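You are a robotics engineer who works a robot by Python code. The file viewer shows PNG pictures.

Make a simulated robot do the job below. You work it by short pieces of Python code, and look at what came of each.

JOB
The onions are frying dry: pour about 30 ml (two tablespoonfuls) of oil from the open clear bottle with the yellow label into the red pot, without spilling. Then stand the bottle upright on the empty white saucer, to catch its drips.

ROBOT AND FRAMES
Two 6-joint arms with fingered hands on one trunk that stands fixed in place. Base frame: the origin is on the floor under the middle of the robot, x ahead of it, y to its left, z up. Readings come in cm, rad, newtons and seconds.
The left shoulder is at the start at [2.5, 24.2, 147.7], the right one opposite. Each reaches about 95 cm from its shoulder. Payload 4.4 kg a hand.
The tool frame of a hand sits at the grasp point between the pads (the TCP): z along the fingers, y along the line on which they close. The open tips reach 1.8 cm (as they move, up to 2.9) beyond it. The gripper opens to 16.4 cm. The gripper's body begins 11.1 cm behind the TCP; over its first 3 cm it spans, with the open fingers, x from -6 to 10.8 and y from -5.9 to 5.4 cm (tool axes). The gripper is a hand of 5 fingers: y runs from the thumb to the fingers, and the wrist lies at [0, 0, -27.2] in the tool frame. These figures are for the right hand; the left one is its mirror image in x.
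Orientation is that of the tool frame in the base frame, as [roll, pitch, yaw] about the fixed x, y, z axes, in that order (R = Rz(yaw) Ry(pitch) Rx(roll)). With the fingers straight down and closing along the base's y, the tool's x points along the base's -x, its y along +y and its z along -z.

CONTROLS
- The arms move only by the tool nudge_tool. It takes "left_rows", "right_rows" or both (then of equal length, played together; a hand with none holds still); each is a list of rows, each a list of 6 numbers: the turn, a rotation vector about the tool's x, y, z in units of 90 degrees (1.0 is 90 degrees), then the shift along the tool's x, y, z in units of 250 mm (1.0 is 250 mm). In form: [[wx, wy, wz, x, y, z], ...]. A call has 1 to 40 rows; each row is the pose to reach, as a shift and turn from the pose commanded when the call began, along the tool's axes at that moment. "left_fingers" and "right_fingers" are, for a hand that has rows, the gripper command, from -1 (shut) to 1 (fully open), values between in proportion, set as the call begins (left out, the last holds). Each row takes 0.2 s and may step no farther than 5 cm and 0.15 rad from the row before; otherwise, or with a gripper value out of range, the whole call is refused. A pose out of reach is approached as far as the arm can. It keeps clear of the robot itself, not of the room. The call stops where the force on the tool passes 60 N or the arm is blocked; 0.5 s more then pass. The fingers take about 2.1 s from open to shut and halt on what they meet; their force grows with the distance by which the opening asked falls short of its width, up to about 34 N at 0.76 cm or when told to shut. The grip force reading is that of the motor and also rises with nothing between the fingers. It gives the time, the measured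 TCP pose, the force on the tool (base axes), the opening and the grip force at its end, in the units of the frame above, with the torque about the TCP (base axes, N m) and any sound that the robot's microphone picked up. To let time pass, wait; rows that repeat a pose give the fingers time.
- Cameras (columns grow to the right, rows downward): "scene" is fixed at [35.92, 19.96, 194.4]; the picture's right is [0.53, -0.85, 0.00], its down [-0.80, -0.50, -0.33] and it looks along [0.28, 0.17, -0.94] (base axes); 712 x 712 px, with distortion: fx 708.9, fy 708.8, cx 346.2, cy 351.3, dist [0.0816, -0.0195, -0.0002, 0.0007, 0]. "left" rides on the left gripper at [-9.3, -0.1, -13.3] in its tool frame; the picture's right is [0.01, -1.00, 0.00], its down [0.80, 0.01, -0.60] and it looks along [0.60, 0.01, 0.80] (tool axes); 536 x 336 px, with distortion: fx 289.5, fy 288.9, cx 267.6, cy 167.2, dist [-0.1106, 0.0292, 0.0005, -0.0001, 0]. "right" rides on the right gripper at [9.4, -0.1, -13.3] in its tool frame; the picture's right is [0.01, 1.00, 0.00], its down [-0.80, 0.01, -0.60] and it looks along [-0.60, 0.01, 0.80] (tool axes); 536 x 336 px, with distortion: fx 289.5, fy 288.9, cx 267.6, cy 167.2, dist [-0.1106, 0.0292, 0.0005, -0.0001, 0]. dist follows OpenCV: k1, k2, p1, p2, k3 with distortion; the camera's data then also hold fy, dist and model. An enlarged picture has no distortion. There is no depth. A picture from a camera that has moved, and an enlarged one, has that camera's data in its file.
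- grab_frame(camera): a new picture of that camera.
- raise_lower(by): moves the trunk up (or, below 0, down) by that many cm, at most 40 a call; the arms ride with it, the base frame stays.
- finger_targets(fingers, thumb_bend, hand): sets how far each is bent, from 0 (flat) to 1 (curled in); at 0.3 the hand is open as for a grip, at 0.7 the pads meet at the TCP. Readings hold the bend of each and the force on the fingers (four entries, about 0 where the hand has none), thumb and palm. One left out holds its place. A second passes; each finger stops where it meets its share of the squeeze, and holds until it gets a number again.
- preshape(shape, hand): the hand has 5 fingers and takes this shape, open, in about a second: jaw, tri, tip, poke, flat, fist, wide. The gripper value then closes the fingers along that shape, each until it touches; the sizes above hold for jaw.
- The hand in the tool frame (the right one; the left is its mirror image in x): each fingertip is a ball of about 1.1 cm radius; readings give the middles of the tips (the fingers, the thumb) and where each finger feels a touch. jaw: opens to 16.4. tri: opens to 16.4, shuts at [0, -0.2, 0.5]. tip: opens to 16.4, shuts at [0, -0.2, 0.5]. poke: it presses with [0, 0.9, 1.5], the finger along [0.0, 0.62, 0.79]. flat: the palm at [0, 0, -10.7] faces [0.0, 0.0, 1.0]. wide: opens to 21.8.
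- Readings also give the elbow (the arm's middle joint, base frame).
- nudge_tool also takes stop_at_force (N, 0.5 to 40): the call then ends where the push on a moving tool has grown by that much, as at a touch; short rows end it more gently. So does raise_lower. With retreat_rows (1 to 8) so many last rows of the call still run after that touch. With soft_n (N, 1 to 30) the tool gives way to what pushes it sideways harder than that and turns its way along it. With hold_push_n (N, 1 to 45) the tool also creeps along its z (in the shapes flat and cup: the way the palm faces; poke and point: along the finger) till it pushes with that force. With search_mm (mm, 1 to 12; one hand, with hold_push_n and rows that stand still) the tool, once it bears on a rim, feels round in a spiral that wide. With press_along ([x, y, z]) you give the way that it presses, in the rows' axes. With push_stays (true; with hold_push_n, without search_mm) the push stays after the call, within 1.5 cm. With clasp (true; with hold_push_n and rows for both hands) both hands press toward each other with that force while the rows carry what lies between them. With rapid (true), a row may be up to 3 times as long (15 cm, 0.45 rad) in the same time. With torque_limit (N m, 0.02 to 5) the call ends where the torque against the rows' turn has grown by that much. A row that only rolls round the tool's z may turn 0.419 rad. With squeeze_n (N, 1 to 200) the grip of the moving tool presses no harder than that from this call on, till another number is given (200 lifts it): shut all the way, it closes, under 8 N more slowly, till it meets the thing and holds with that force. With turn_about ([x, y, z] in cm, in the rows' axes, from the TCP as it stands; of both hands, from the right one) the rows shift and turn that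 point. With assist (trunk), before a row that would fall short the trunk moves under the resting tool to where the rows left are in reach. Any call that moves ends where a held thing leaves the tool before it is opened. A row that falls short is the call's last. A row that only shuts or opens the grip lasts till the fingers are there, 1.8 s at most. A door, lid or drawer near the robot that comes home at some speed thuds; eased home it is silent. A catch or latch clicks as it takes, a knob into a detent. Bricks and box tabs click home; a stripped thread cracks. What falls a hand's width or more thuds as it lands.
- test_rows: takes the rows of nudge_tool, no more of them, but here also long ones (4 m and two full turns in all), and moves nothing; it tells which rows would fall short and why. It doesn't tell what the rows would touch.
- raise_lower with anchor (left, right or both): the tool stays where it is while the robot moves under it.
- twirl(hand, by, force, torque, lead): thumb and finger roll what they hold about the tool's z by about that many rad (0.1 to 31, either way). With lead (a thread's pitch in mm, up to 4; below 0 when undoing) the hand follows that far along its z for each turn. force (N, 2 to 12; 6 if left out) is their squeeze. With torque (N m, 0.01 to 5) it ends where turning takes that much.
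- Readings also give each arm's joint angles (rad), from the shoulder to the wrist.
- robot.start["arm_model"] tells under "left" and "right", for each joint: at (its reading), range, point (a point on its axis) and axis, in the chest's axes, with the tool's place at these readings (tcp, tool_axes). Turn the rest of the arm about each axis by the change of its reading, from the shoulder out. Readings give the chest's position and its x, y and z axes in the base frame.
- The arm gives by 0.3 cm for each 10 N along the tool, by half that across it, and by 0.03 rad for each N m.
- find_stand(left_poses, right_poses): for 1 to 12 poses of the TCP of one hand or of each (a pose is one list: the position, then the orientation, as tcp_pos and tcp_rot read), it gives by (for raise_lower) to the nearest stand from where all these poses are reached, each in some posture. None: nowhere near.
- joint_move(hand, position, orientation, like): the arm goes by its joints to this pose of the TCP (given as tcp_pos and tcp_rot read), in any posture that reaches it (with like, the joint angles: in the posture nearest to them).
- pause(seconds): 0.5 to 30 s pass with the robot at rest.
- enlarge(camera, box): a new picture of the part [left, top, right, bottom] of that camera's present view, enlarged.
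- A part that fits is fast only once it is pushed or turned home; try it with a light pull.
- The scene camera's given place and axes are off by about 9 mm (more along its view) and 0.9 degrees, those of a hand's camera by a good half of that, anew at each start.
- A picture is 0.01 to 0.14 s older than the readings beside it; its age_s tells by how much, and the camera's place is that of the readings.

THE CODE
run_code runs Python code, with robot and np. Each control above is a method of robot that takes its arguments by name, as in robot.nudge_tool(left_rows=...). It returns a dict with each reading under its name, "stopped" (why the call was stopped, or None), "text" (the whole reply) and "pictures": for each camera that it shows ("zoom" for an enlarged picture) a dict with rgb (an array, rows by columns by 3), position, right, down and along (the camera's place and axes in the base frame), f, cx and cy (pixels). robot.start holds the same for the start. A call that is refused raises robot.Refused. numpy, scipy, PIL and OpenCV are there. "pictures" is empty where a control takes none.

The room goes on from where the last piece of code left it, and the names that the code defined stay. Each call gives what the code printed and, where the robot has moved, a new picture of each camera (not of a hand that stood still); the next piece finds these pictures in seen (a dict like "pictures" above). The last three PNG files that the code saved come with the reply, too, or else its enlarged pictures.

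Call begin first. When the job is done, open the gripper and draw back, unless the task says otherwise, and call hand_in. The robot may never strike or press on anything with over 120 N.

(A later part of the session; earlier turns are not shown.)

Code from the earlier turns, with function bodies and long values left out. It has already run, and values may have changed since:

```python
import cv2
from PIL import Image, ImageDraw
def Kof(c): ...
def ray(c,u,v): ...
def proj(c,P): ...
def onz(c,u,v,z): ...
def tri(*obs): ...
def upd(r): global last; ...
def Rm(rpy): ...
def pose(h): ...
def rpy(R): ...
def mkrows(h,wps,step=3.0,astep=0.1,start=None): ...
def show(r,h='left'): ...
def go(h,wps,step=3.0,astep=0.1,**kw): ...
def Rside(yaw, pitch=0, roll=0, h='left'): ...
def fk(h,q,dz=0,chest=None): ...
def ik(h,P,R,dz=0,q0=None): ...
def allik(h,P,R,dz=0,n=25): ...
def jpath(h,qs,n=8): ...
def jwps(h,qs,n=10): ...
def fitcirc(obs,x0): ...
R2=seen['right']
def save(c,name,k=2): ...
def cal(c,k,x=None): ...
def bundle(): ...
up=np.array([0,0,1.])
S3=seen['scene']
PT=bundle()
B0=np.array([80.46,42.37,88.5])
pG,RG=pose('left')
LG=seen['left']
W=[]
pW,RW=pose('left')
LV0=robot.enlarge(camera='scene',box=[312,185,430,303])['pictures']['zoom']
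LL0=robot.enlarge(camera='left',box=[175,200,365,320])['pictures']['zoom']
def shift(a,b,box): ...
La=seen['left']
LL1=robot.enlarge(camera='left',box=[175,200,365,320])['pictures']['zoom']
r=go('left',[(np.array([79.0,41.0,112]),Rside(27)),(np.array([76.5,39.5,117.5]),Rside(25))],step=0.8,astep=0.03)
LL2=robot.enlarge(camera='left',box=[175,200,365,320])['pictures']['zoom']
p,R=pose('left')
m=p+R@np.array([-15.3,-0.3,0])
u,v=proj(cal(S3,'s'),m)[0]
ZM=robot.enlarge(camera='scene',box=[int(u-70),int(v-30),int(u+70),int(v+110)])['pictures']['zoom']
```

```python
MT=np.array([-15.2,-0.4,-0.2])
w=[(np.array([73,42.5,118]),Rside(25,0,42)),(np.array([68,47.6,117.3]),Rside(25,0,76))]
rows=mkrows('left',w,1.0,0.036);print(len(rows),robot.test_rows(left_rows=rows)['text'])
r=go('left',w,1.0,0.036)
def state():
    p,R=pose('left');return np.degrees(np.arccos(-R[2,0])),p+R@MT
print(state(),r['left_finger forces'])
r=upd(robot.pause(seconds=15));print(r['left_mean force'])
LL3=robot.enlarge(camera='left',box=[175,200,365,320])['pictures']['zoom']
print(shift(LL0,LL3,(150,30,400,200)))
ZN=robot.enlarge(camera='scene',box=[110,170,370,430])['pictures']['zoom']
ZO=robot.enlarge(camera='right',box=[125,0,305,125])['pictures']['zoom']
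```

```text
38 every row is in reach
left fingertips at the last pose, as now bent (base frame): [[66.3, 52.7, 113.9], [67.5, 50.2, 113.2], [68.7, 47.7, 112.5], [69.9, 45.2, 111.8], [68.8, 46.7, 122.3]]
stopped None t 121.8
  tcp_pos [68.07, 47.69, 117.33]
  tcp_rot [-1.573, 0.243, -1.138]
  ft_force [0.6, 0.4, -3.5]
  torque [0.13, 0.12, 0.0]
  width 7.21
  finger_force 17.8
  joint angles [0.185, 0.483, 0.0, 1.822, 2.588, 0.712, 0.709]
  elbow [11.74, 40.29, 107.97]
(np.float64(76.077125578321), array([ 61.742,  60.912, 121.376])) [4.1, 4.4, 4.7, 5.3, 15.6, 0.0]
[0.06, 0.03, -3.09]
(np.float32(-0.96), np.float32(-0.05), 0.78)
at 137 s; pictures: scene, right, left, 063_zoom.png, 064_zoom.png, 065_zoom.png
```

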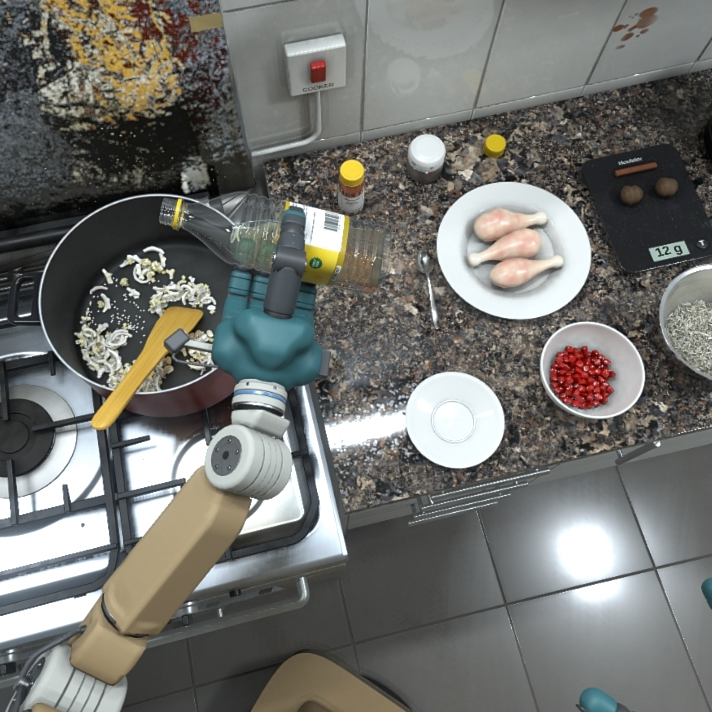

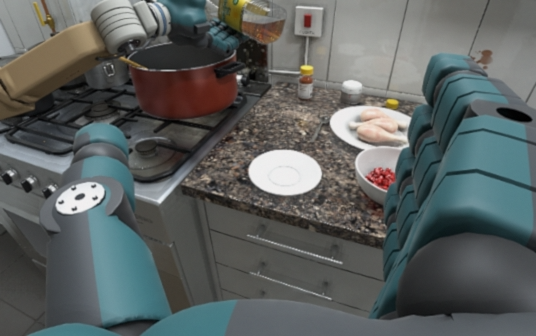

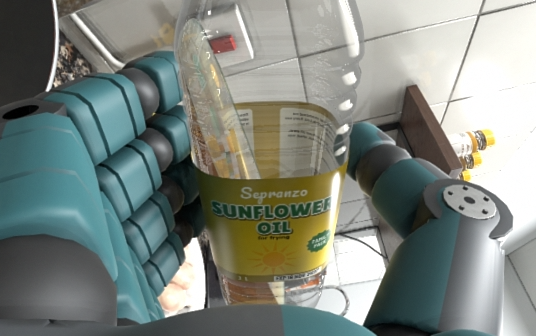

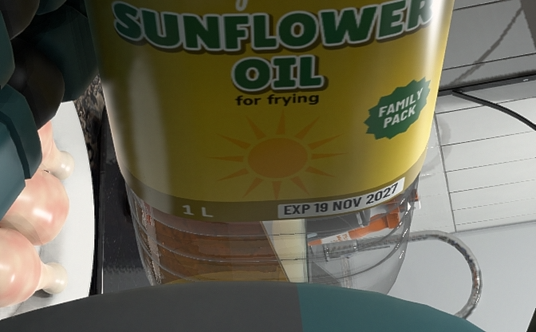

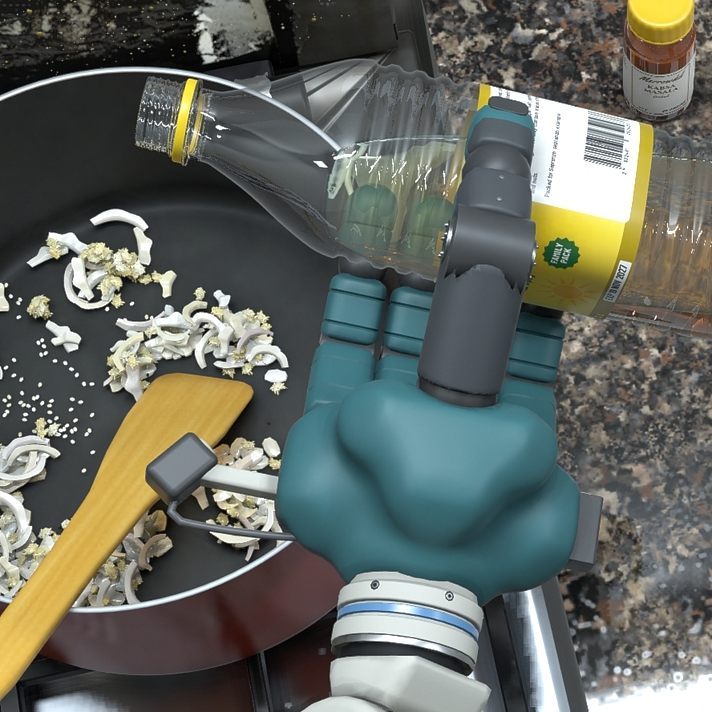

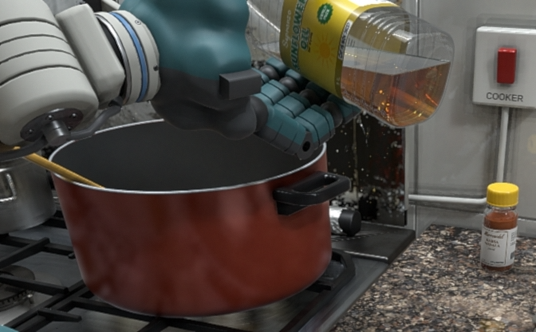

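```python
print(proj(cal(ZN,'s'),state()[1]))
r=go('left',[(np.array([67.6,48.2,116.3]),Rside(25,0,85))],0.3,0.015)
print(state(),r['left_finger forces'])
r=upd(robot.pause(seconds=3));print(r['left_mean force'])
ZN=robot.enlarge(camera='scene',box=[130,180,290,340])['pictures']['zoom']
ZO=robot.enlarge(camera='right',box=[125,0,305,125])['pictures']['zoom']
print(proj(cal(ZN,'s'),[state()[1],np.r_[state()[1][:2],92.5]]))
```

```text
[[130.495 111.523]]
stopped None t 139.3
  tcp_pos [67.47, 48.23, 116.3]
  tcp_rot [-1.572, 0.092, -1.135]
  ft_force [-0.1, 0.0, -2.9]
  torque [0.08, 0.04, -0.01]
  width 7.21
  finger_force 18.1
  joint angles [0.162, 0.482, 0.0, 1.813, 2.559, 0.695, 0.894]
  elbow [10.87, 40.31, 107.64]
(np.float64(84.72878828479642), array([ 60.915,  61.833, 118.095])) [4.4, 4.5, 4.8, 5.1, 15.8, 0.0]
[0.0, 0.17, -2.98]
[[106.829 205.043]
 [286.888 570.806]]
at 142 s; pictures: scene, left, 069_zoom.png, 070_zoom.png
```

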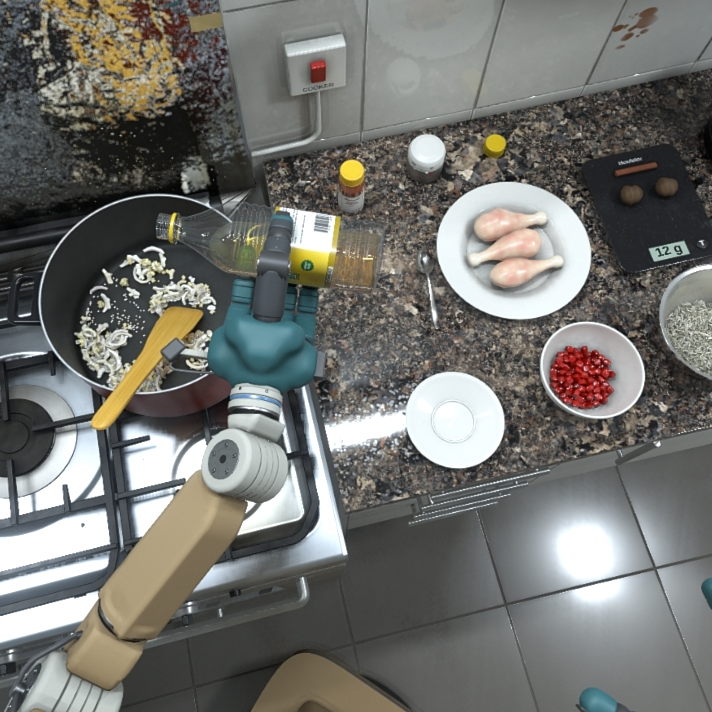

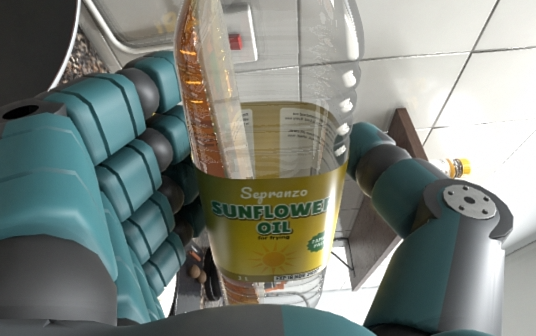

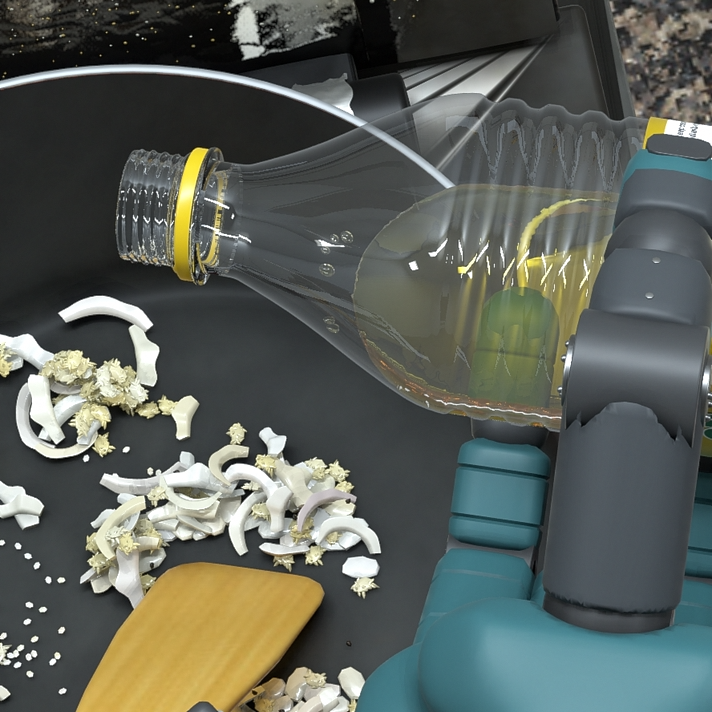

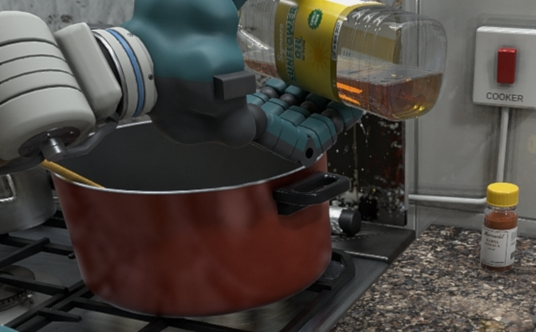

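```python
MT=np.array([-14.85,-0.4,-0.2])
PP=np.array([68.7,49.0,116.1])
r=go('left',[(PP,Rside(25,0,88))],0.2,0.008)
print(state(),r['left_finger forces'])
r=upd(robot.pause(seconds=2));print(r['left_mean force'],state())
ZN=robot.enlarge(camera='scene',box=[130,180,290,340])['pictures']['zoom']
```

```text
stopped None t 144.4
  tcp_pos [68.81, 49.04, 116.09]
  tcp_rot [-1.567, 0.03, -1.133]
  ft_force [0.0, -0.5, -2.4]
  torque [0.06, 0.07, -0.02]
  width 7.21
  finger_force 18.5
  joint angles [0.194, 0.494, 0.0, 1.754, 2.548, 0.667, 0.983]
  elbow [12.14, 40.66, 107.96]
(np.float64(88.28112661460753), array([ 62.34 ,  62.387, 116.934])) [4.4, 4.5, 4.8, 5.1, 15.7, 0.1]
[-0.09, 0.15, -3.19] (np.float64(88.39571817363371), array([ 62.287,  62.353, 116.875]))
at 146 s; pictures: scene, left, 074_zoom.png
```

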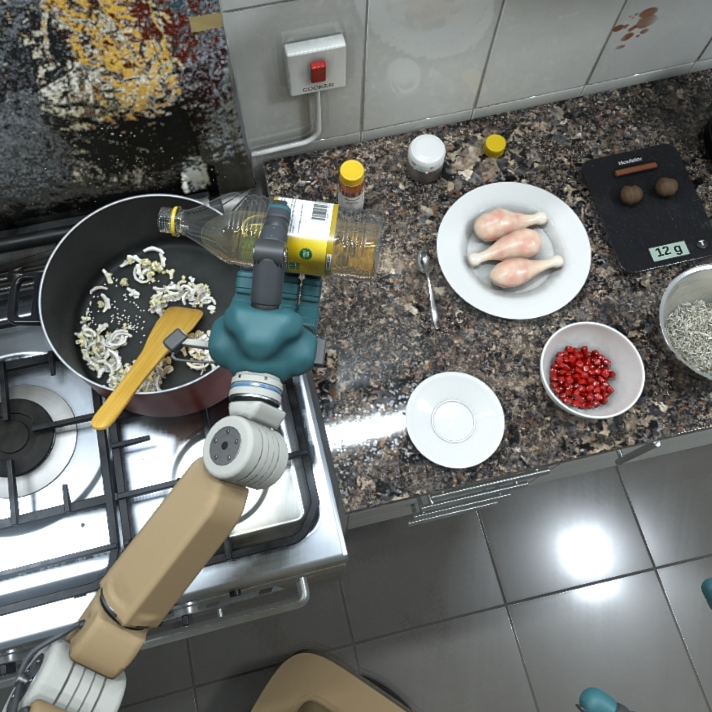

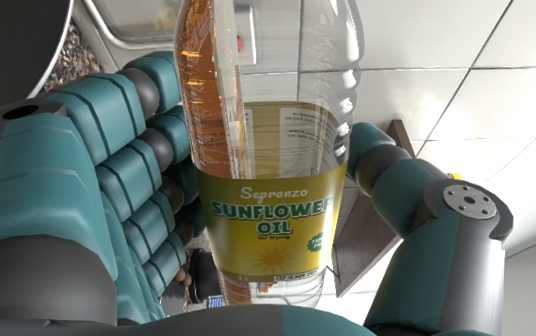

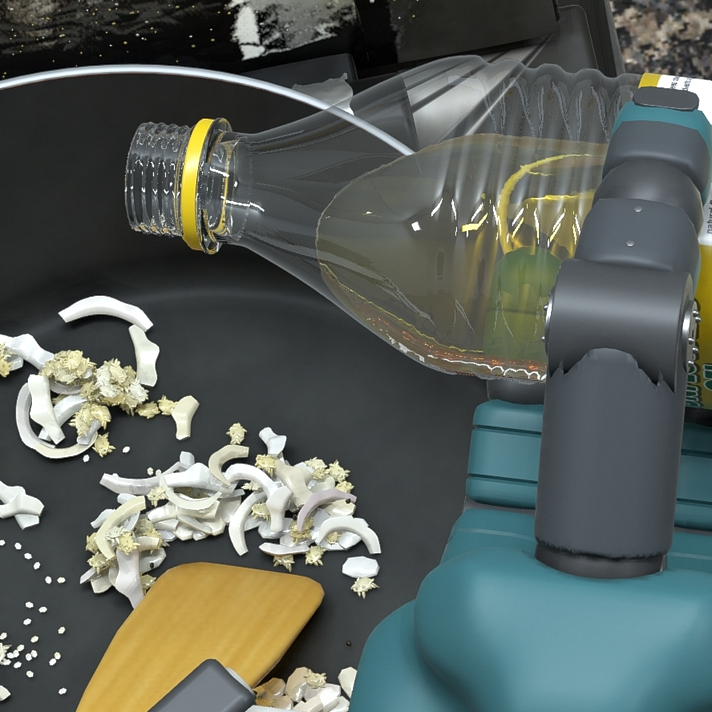

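```python
TH=88.2
def tilt(to,rate=2.5,hold=0):
    global TH
    d=to-TH;n=max(1,int(np.ceil(abs(d)/(rate*0.2))))
    rows=[[0,0,-d*i/n/90,0,0,0] for i in range(1,n+1)]+[[0,0,-d/90,0,0,0]]*hold
    r=upd(robot.nudge_tool(left_rows=rows));TH=to
    print('tilt',to,'meas',round(state()[0],2),'q7',r['left_joint angles'][6],'t',r['clock'],r['stopped']);return r
def look(box=[130,180,290,340]): return robot.enlarge(camera='scene',box=box)['pictures']['zoom']
tilt(90.5,2,5)
ZN=look()
```

```text
tilt 90.5 meas 90.63 q7 1.016 t 148.7 None
at 149 s; pictures: scene, 077_zoom.png
```

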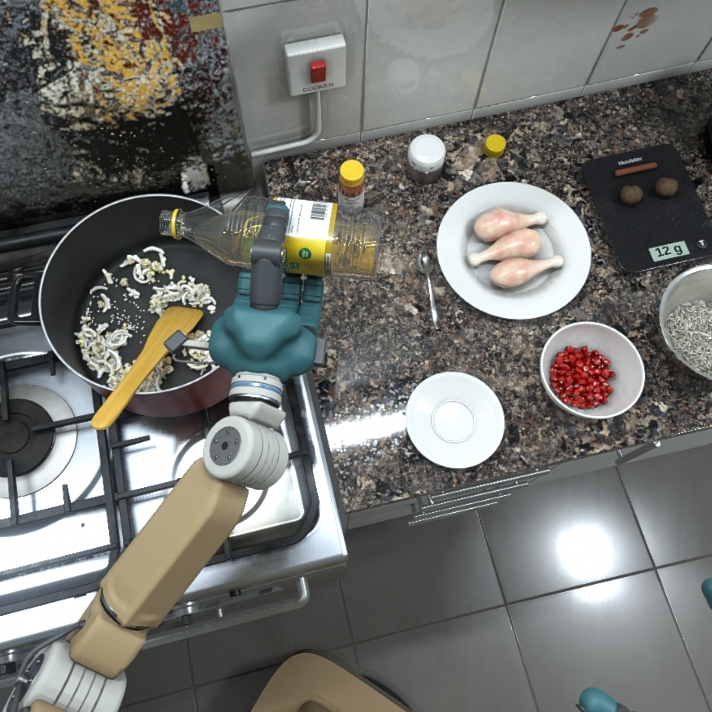

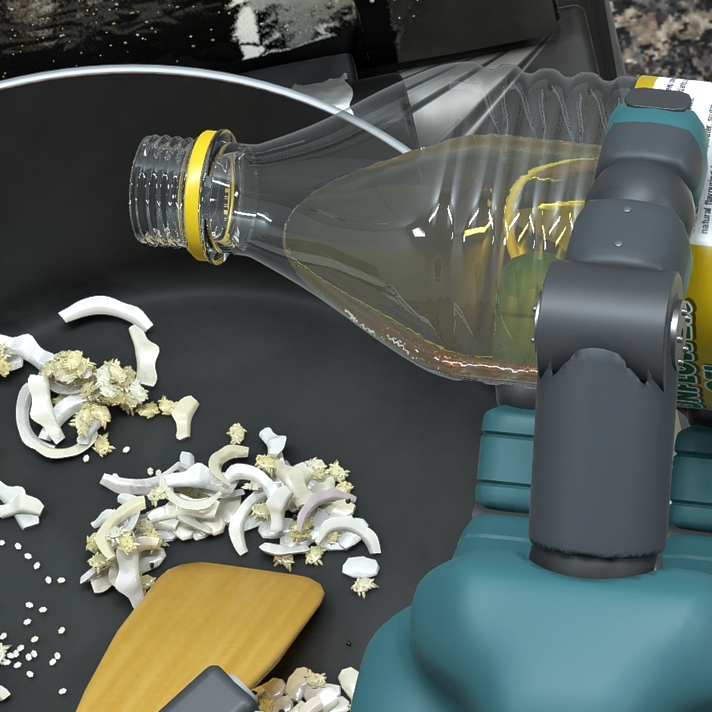

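```python
tilt(92.2,2,5)
A1=look()
tilt(90.0,4,3)
A2=look()
r=upd(robot.pause(seconds=10));print(r['left_mean force'])
```

```text
tilt 92.2 meas 92.41 q7 1.051 t 150.8 None
tilt 90.0 meas 89.89 q7 1.007 t 152.1 None
[0.02, 0.0, -3.18]
at 162 s; pictures: scene, 080_zoom.png, 082_zoom.png
```

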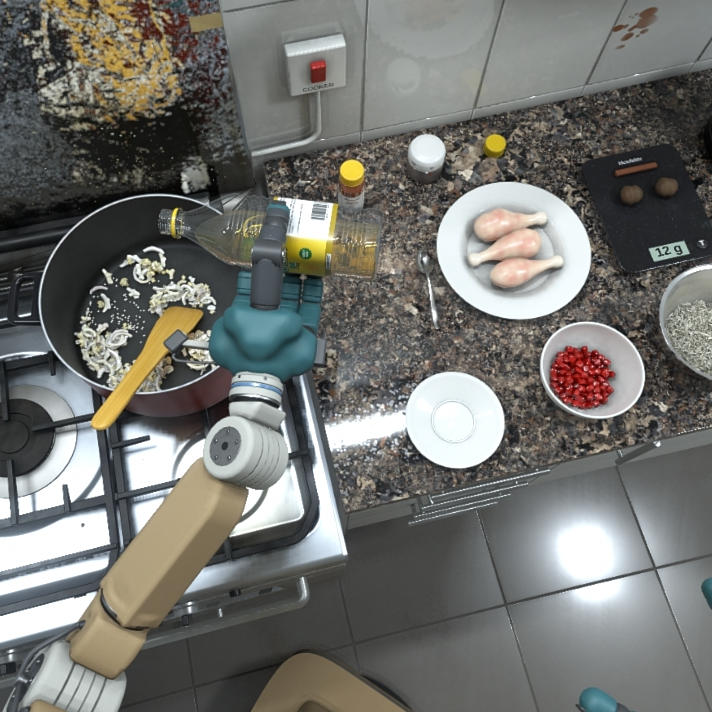

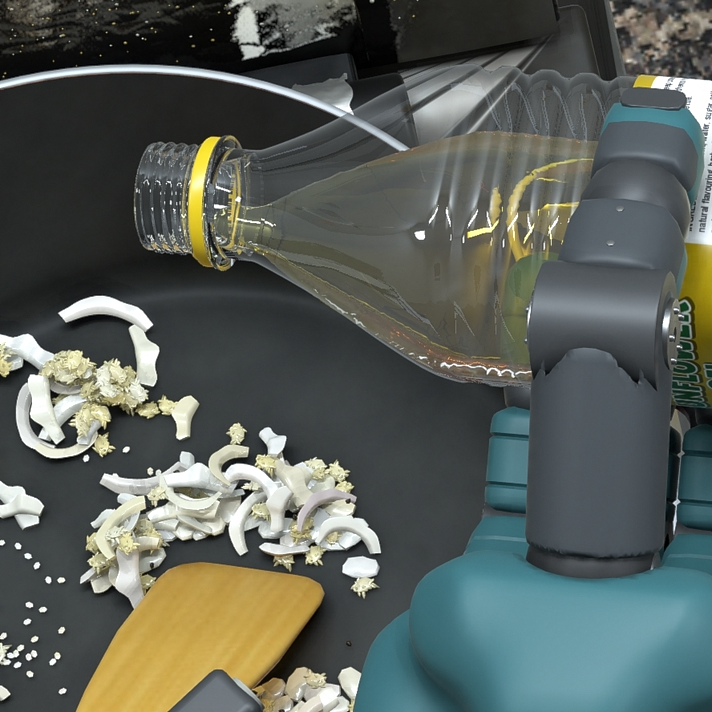

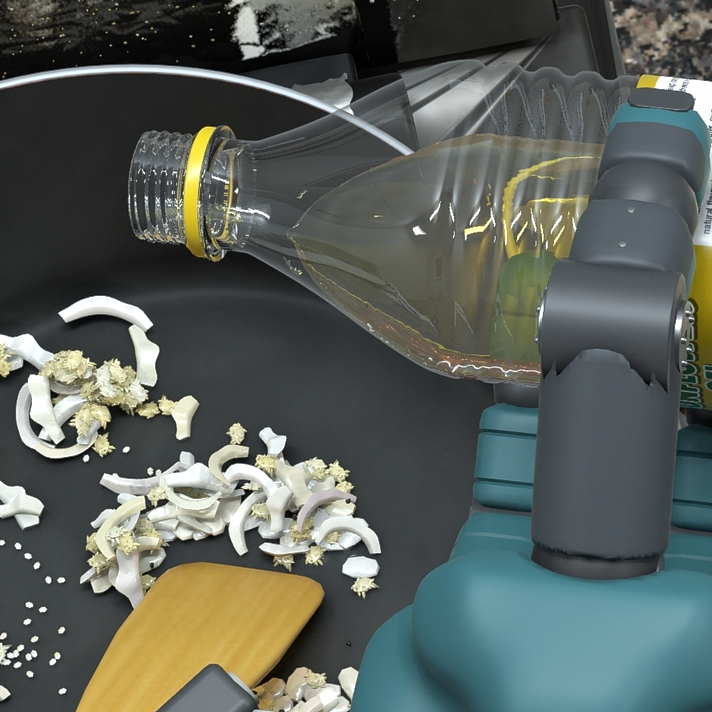

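```python
tilt(93.2,3,5)
A1=look()
r=upd(robot.pause(seconds=0.8))
A2=look()
tilt(89.5,5,3)
r=upd(robot.pause(seconds=15));print(r['left_mean force'])
A3=look()
```

```text
tilt 93.2 meas 93.38 q7 1.061 t 164.5 None
tilt 89.5 meas 89.6 q7 0.998 t 167.1 None
[-0.07, 0.06, -3.1]
at 182 s; pictures: scene, 086_zoom.png, 088_zoom.png, 091_zoom.png
```

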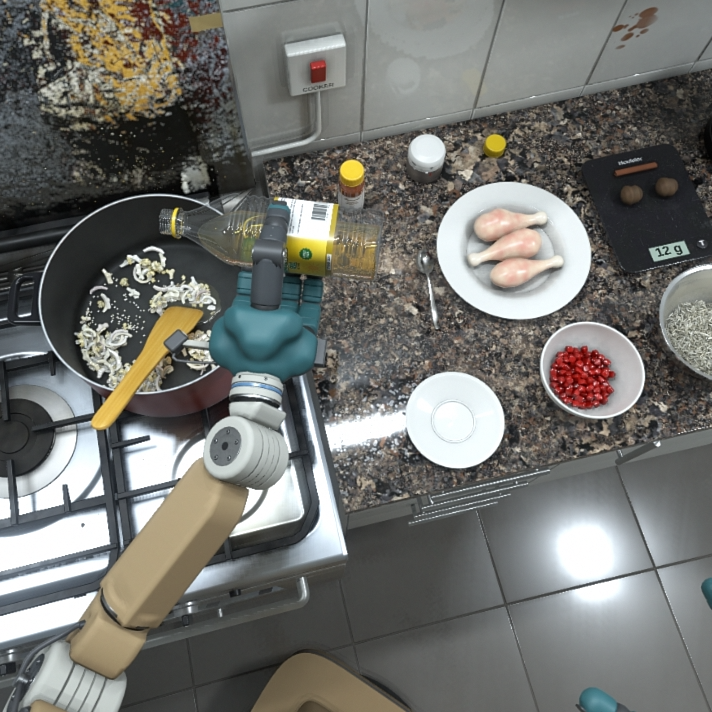

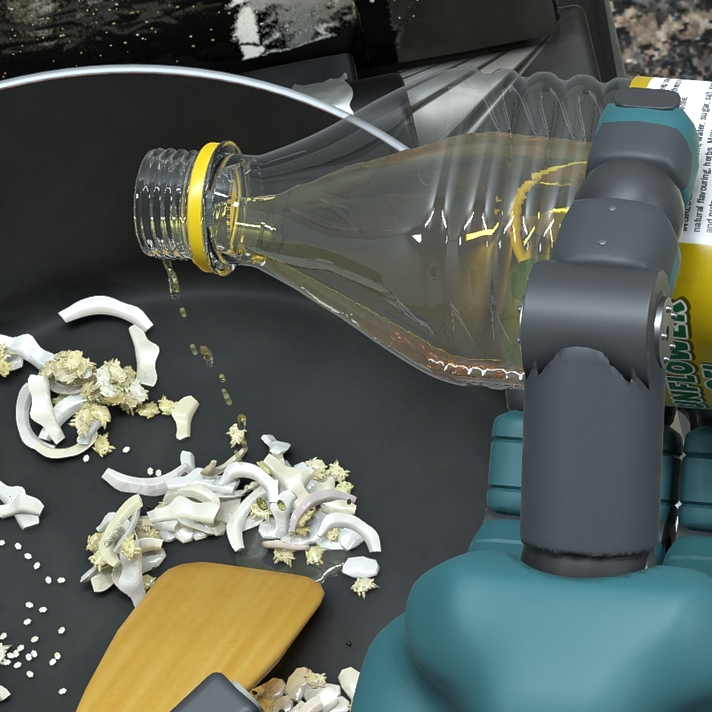

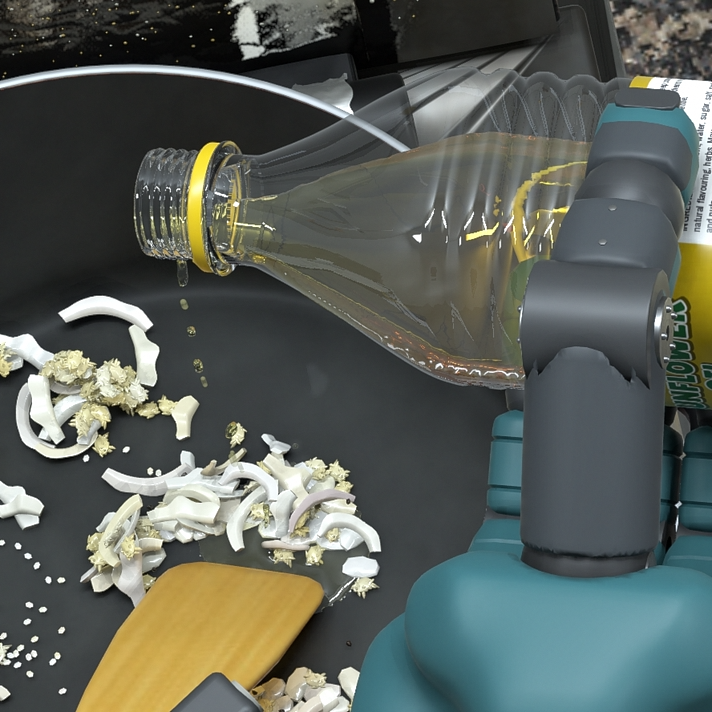

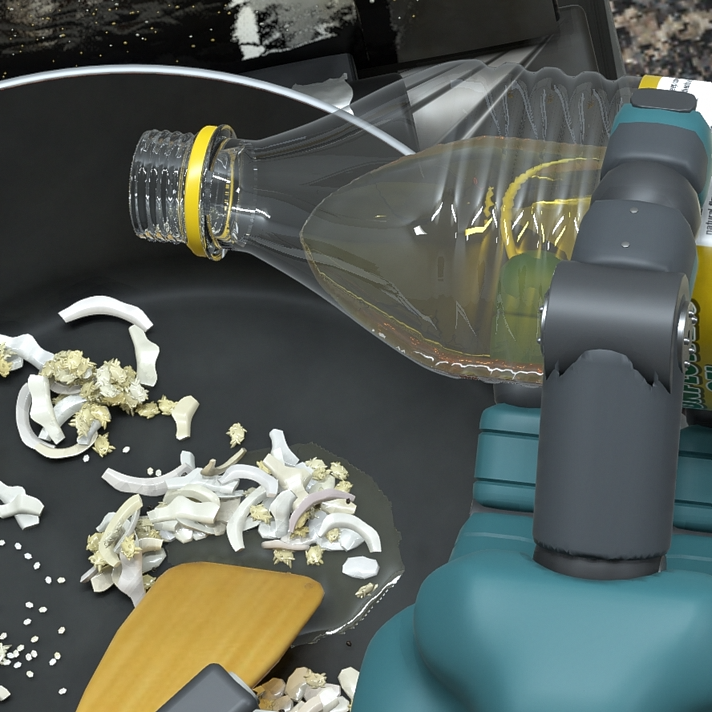

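```python
tilt(93.7,4,5)
A1=look()
r=upd(robot.pause(seconds=2.5))
A2=look()
tilt(89.5,5,3)
r=upd(robot.pause(seconds=30));print(r['left_mean force'])
A3=look([60,180,290,410])
```

```text
tilt 93.7 meas 93.84 q7 1.073 t 184.4 None
tilt 89.5 meas 89.43 q7 0.997 t 188.9 None
[0.02, 0.01, -2.82]
at 219 s; pictures: scene, 094_zoom.png, 096_zoom.png, 099_zoom.png
```

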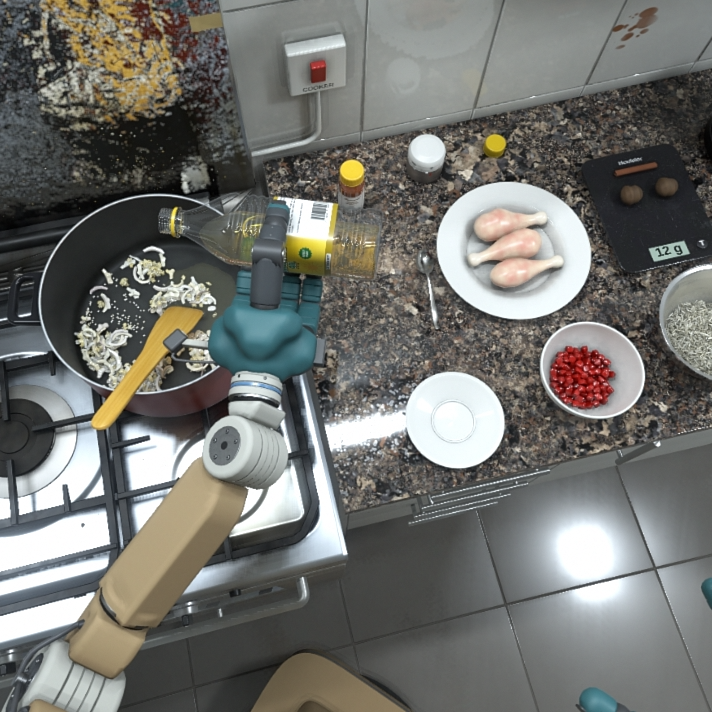

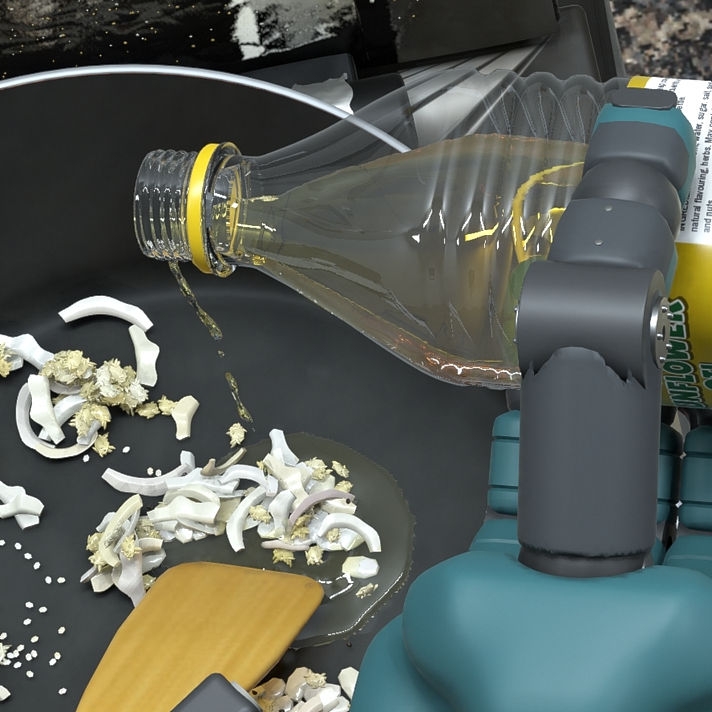

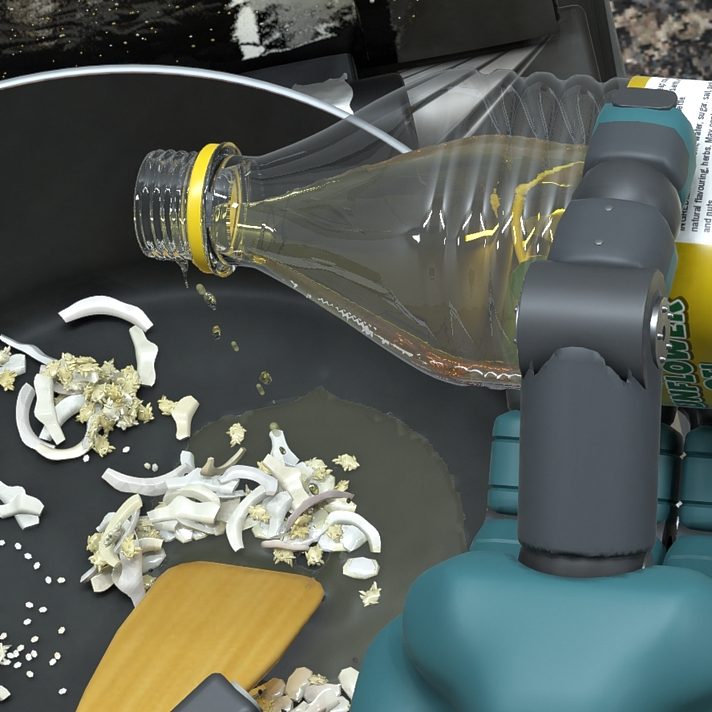

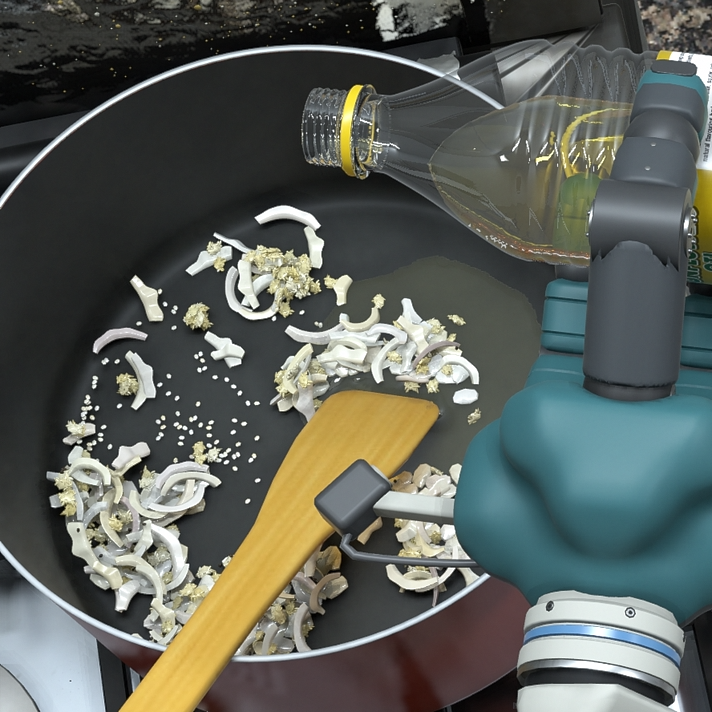

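```python
r=go('left',[(PP+up*0.8,Rside(25,0,80))],0.3,0.02)
for i in range(2):
    r=upd(robot.pause(seconds=25));print(r['left_mean force'],r['right_mean force'])
A3=look([60,180,290,410])
```

```text
stopped None t 221.0
  tcp_pos [68.7, 48.9, 116.83]
  tcp_rot [-1.571, 0.175, -1.134]
  ft_force [-0.6, 0.5, -2.6]
  torque [0.05, 0.05, 0.01]
  width 7.21
  finger_force 17.7
  joint angles [0.195, 0.503, 0.0, 1.777, 2.578, 0.688, 0.81]
  elbow [12.17, 40.85, 108.03]
[0.0, 0.04, -2.82] [0.01, 0.02, 0.04]
[0.06, 0.05, -2.78] [0.03, 0.01, 0.04]
at 271 s; pictures: scene, left, 104_zoom.png
```

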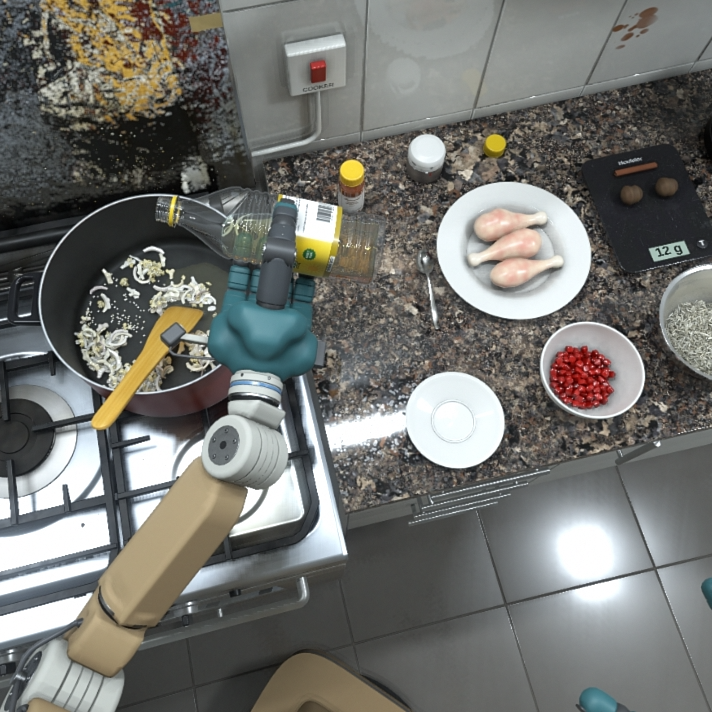

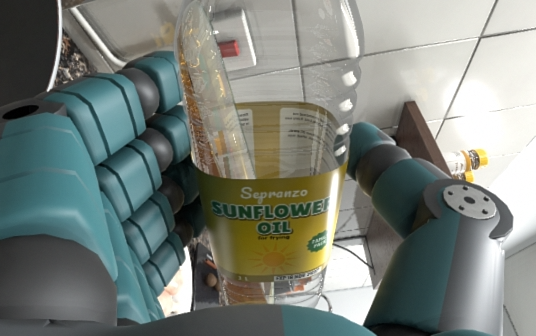

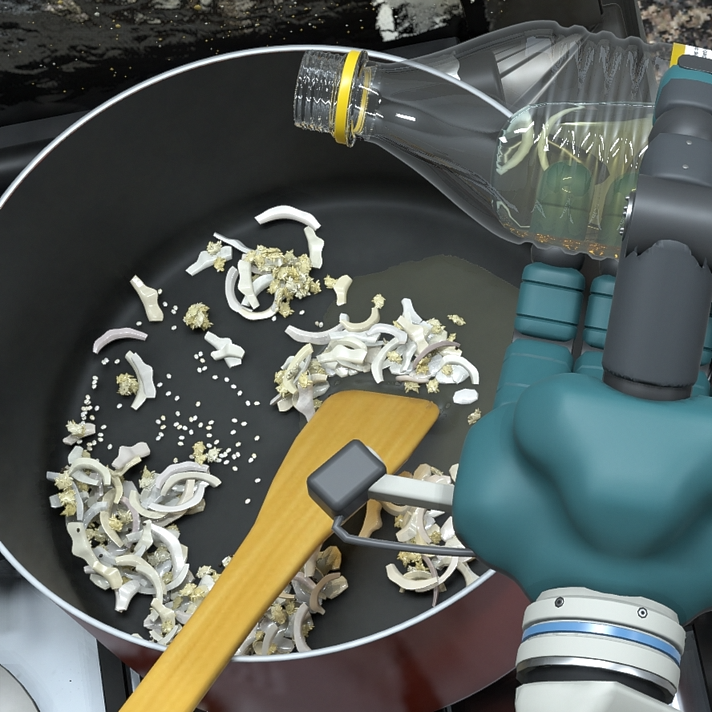

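```python
r=go('left',[(np.array([73,42.5,118]),Rside(25,0,42)),(np.array([76.5,39.5,117.5]),Rside(25))],1.0,0.038)
if not r['stopped']:
    r=go('left',[(np.array([79.0,41.0,112]),Rside(27)),(pW,RW)],step=0.8,astep=0.03)
    r=upd(robot.pause(seconds=20));print(r['left_mean force'],r['left_finger forces'])
    LL4=robot.enlarge(camera='left',box=[175,200,365,320])['pictures']['zoom'];print(shift(LL0,LL4,(150,30,400,200)))
    LV1=robot.enlarge(camera='scene',box=[312,185,430,303])['pictures']['zoom']
    print(shift(LV0,LV1,(230,430,470,580)))
    im=np.concatenate([LV0['rgb'][110:420,170:540],LV1['rgb'][110:420,170:540]],1)
    Image.fromarray(im).resize((im.shape[1]*2,im.shape[0]*2),Image.LANCZOS).save('a.png')
    Image.fromarray(LV1['rgb']).save('b.png')
```

```text
stopped None t 279.5
  tcp_pos [76.6, 39.47, 117.54]
  tcp_rot [-1.554, 1.564, -1.118]
  ft_force [0.0, 0.5, -3.3]
  torque [0.0, 0.06, 0.02]
  width 7.21
  finger_force 17.9
  joint angles [0.426, 0.239, 0.0, 1.569, 2.377, 0.681, -0.653]
  elbow [19.95, 31.2, 108.16]
stopped None t 283.5
  tcp_pos [80.14, 42.79, 104.69]
  tcp_rot [-0.04, 1.565, 0.453]
  ft_force [-0.2, -0.5, -2.9]
  torque [-0.01, -0.01, 0.02]
  width 7.21
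  finger_force 18.0
  joint angles [0.515, 0.22, 0.0, 1.028, 1.71, 0.529, 0.103]
  elbow [23.17, 30.23, 109.14]
[0.05, -0.07, -2.85] [4.0, 4.2, 4.2, 4.5, 16.9, 0.0]
(np.float32(-0.03), np.float32(0.17), 0.98)
(np.float32(-4.79), np.float32(1.72), 0.87)
at 304 s; pictures: scene, left, a.png, b.png
```

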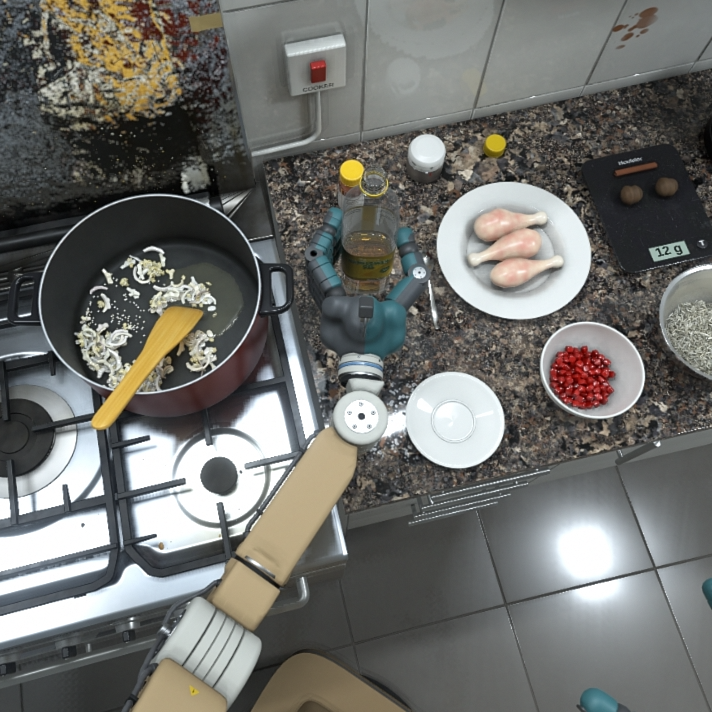

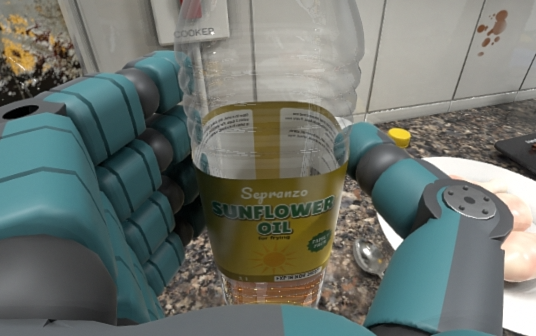

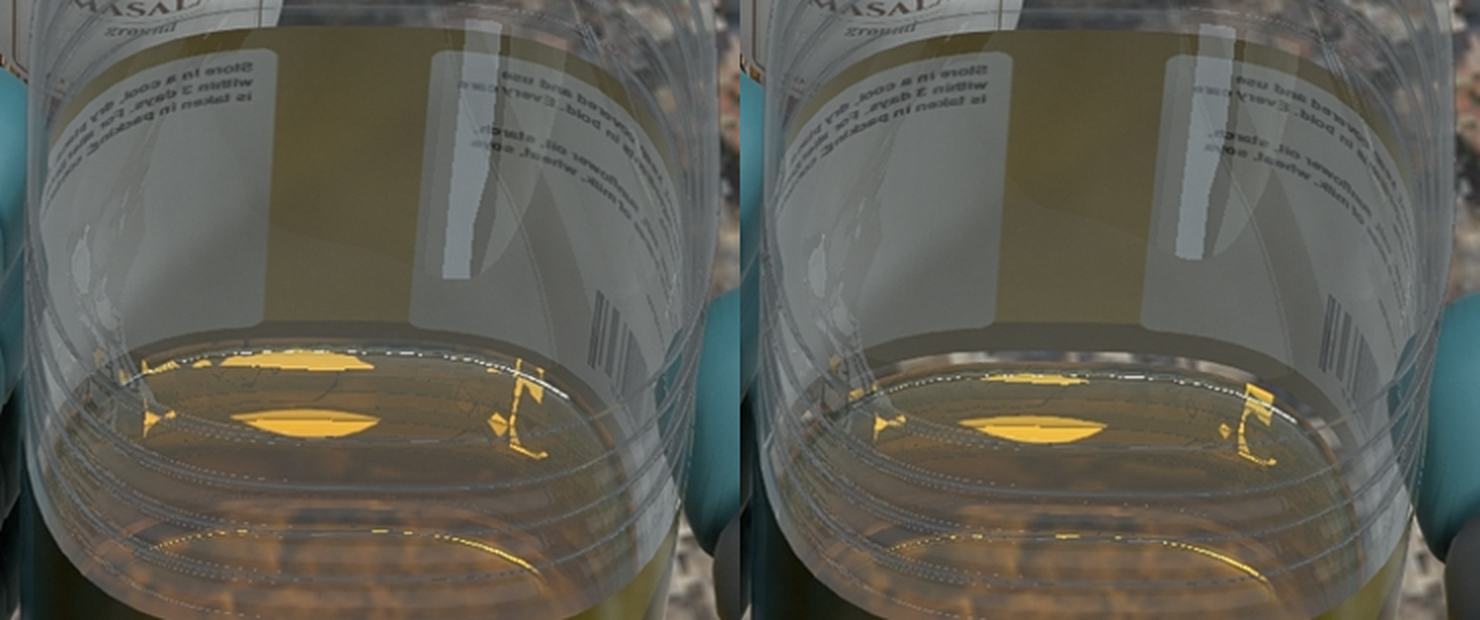

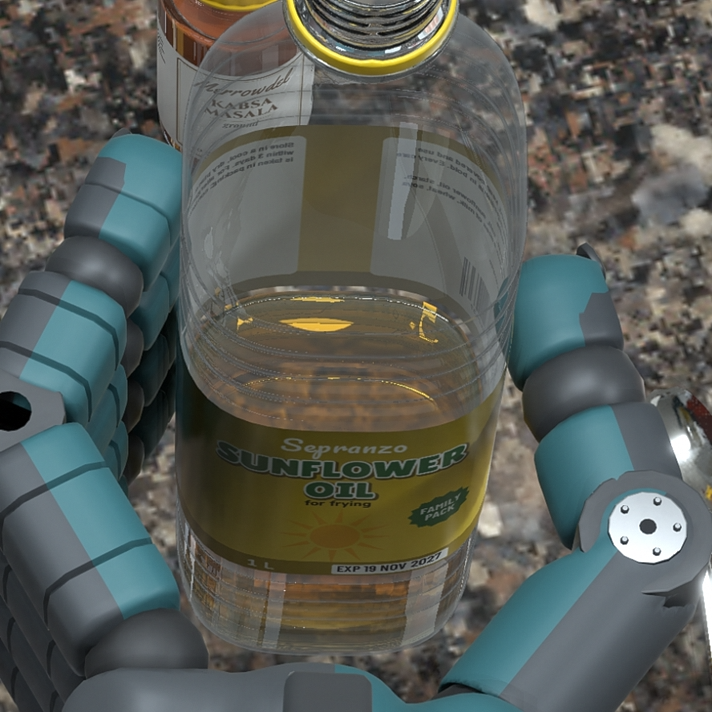

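```python
SC=np.array([67.3,18.95,89.4])
w=[(np.array([78.5,41,108]),Rside(26)),(np.array([72,33,108]),Rside(18)),(np.array([67.3,19.1,107]),Rside(5))]
rows=mkrows('left',w+[(np.array([67.3,19.1,101]),Rside(5)),(np.array([55.3,18.1,102]),Rside(5))],2.5,0.05)
t=robot.test_rows(left_rows=rows);print(t['text'])
if 'fall short' not in t['text']:
    r=go('left',w,1.0,0.03)
    r=upd(robot.pause(seconds=1))
    ZP=robot.enlarge(camera='scene',box=[370,300,550,480])['pictures']['zoom']
    ZQ=robot.enlarge(camera='right',box=[205,100,365,200])['pictures']['zoom']
    ZR=robot.enlarge(camera='right',box=[150,0,430,175])['pictures']['zoom']
    save(ZQ,'a.png');save(ZR,'b.png');save(ZP,'c.png',1)
```

```text
left hand would fall short: row 12, 13, 14, 15, 16, 17, 18, 19, 20, 21 (row 12: the arm would meet the robot's body; short by 0.5 cm and 0.0 rad; no clear posture reaches the last pose from here; it does with the tool turned by [0.0, 0.0, -0.524] rad about the base axes; with assist the robot looks for a place from which the rows are in reach)
left fingertips at the last pose, as now bent (base frame): [[55.6, 22.6, 106.4], [55.6, 22.6, 103.5], [55.6, 22.6, 100.7], [55.6, 22.6, 97.8], [56.2, 12.8, 102.1]]
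at 304 s; pictures: scene
```

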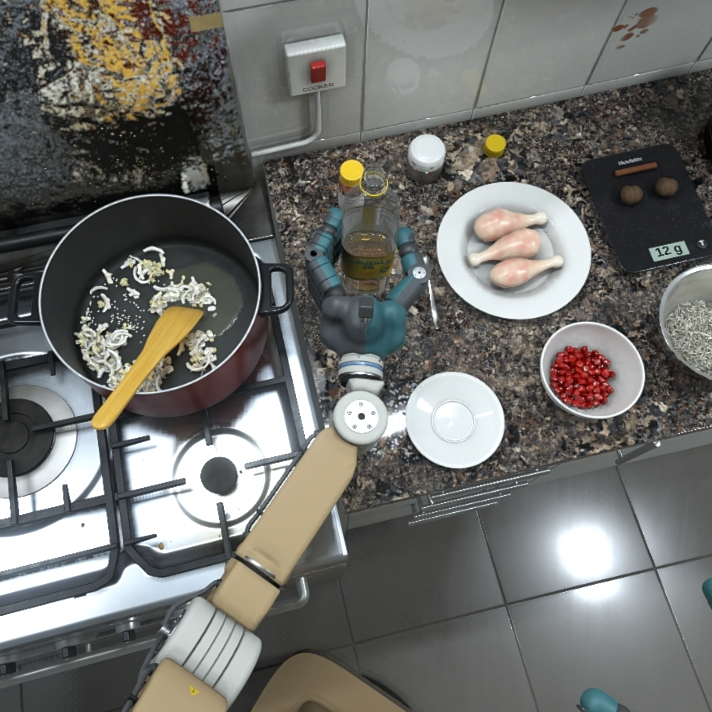

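```python
for yw in [-5,-10,-15,-20,-25]:
    f=np.array([np.cos(np.radians(yw)),np.sin(np.radians(yw)),0])
    w=[(np.array([78.5,41,108]),Rside(24)),(np.array([72,33,108]),Rside(8)),(np.array([67.3,19.1,107]),Rside(yw))]
    P=np.array([67.3,19.1,101.])
    rows=mkrows('left',w+[(P,Rside(yw)),(P-10*f+up,Rside(yw)),(P-12*f+up*15,Rside(yw))],3,0.08)
    t=robot.test_rows(left_rows=rows);print(yw,len(rows),t['text'].split('\n')[0][:200])
    q,e=ik('left',P,Rside(yw));print(q,fk('left',q)[2][[3,5]].round(0))
```

```text
-5 22 left hand would fall short: row 10, 11, 12, 13, 14, 15, 16, 17, 18, 19, 20, 21, 22 (row 10: joint 4 at its end (1 is at the shoulder); short by 2.9 cm and 0.07 rad; the last pose is in reach with the 
[ 0.07  -0.042  0.     1.541  1.044 -0.074  0.49 ] [[  7.  22. 103.]
 [ 40.  21. 101.]]
-10 22 left hand would fall short: row 9, 10, 11, 12, 13, 14, 15, 16, 17, 18, 19, 20, 21, 22 (row 9: joint 4 at its end (1 is at the shoulder); short by 2.9 cm and 0.087 rad; another posture of the arm reach
[ 0.077  0.019  0.     1.534  1.377 -0.156  0.221] [[  8.  24. 103.]
 [ 41.  24. 101.]]
-15 23 left hand would fall short: row 9, 10, 11, 12, 13, 14, 15, 16, 17, 18, 19, 20, 21, 22, 23 (row 9: joint 4 at its end (1 is at the shoulder); short by 2.5 cm and 0.087 rad; another posture of the arm r
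[ 0.091  0.08   0.     1.515  1.543 -0.241  0.117] [[  8.  27. 103.]
 [ 41.  26. 101.]]
-20 24 left hand would fall short: row 9, 10, 11, 12, 13, 14, 15, 16, 17, 18, 19, 20, 21, 22, 23, 24 (row 9: joint 4 at its end (1 is at the shoulder); short by 2.1 cm and 0.105 rad; another posture of the a
[ 0.11   0.139  0.     1.484  1.667 -0.329  0.05 ] [[  9.  29. 104.]
 [ 42.  28. 101.]]
-25 25 left hand would fall short: row 9, 10, 11, 12, 13, 14, 15, 16, 17, 18, 19, 20, 21, 22, 23, 24, 25 (row 9: joint 4 at its end (1 is at the shoulder); short by 1.9 cm and 0.105 rad; another posture of t
[ 0.135  0.194  0.     1.442  1.77  -0.421 -0.001] [[ 10.  30. 104.]
 [ 43.  31. 101.]]
at 304 s; pictures: scene
```

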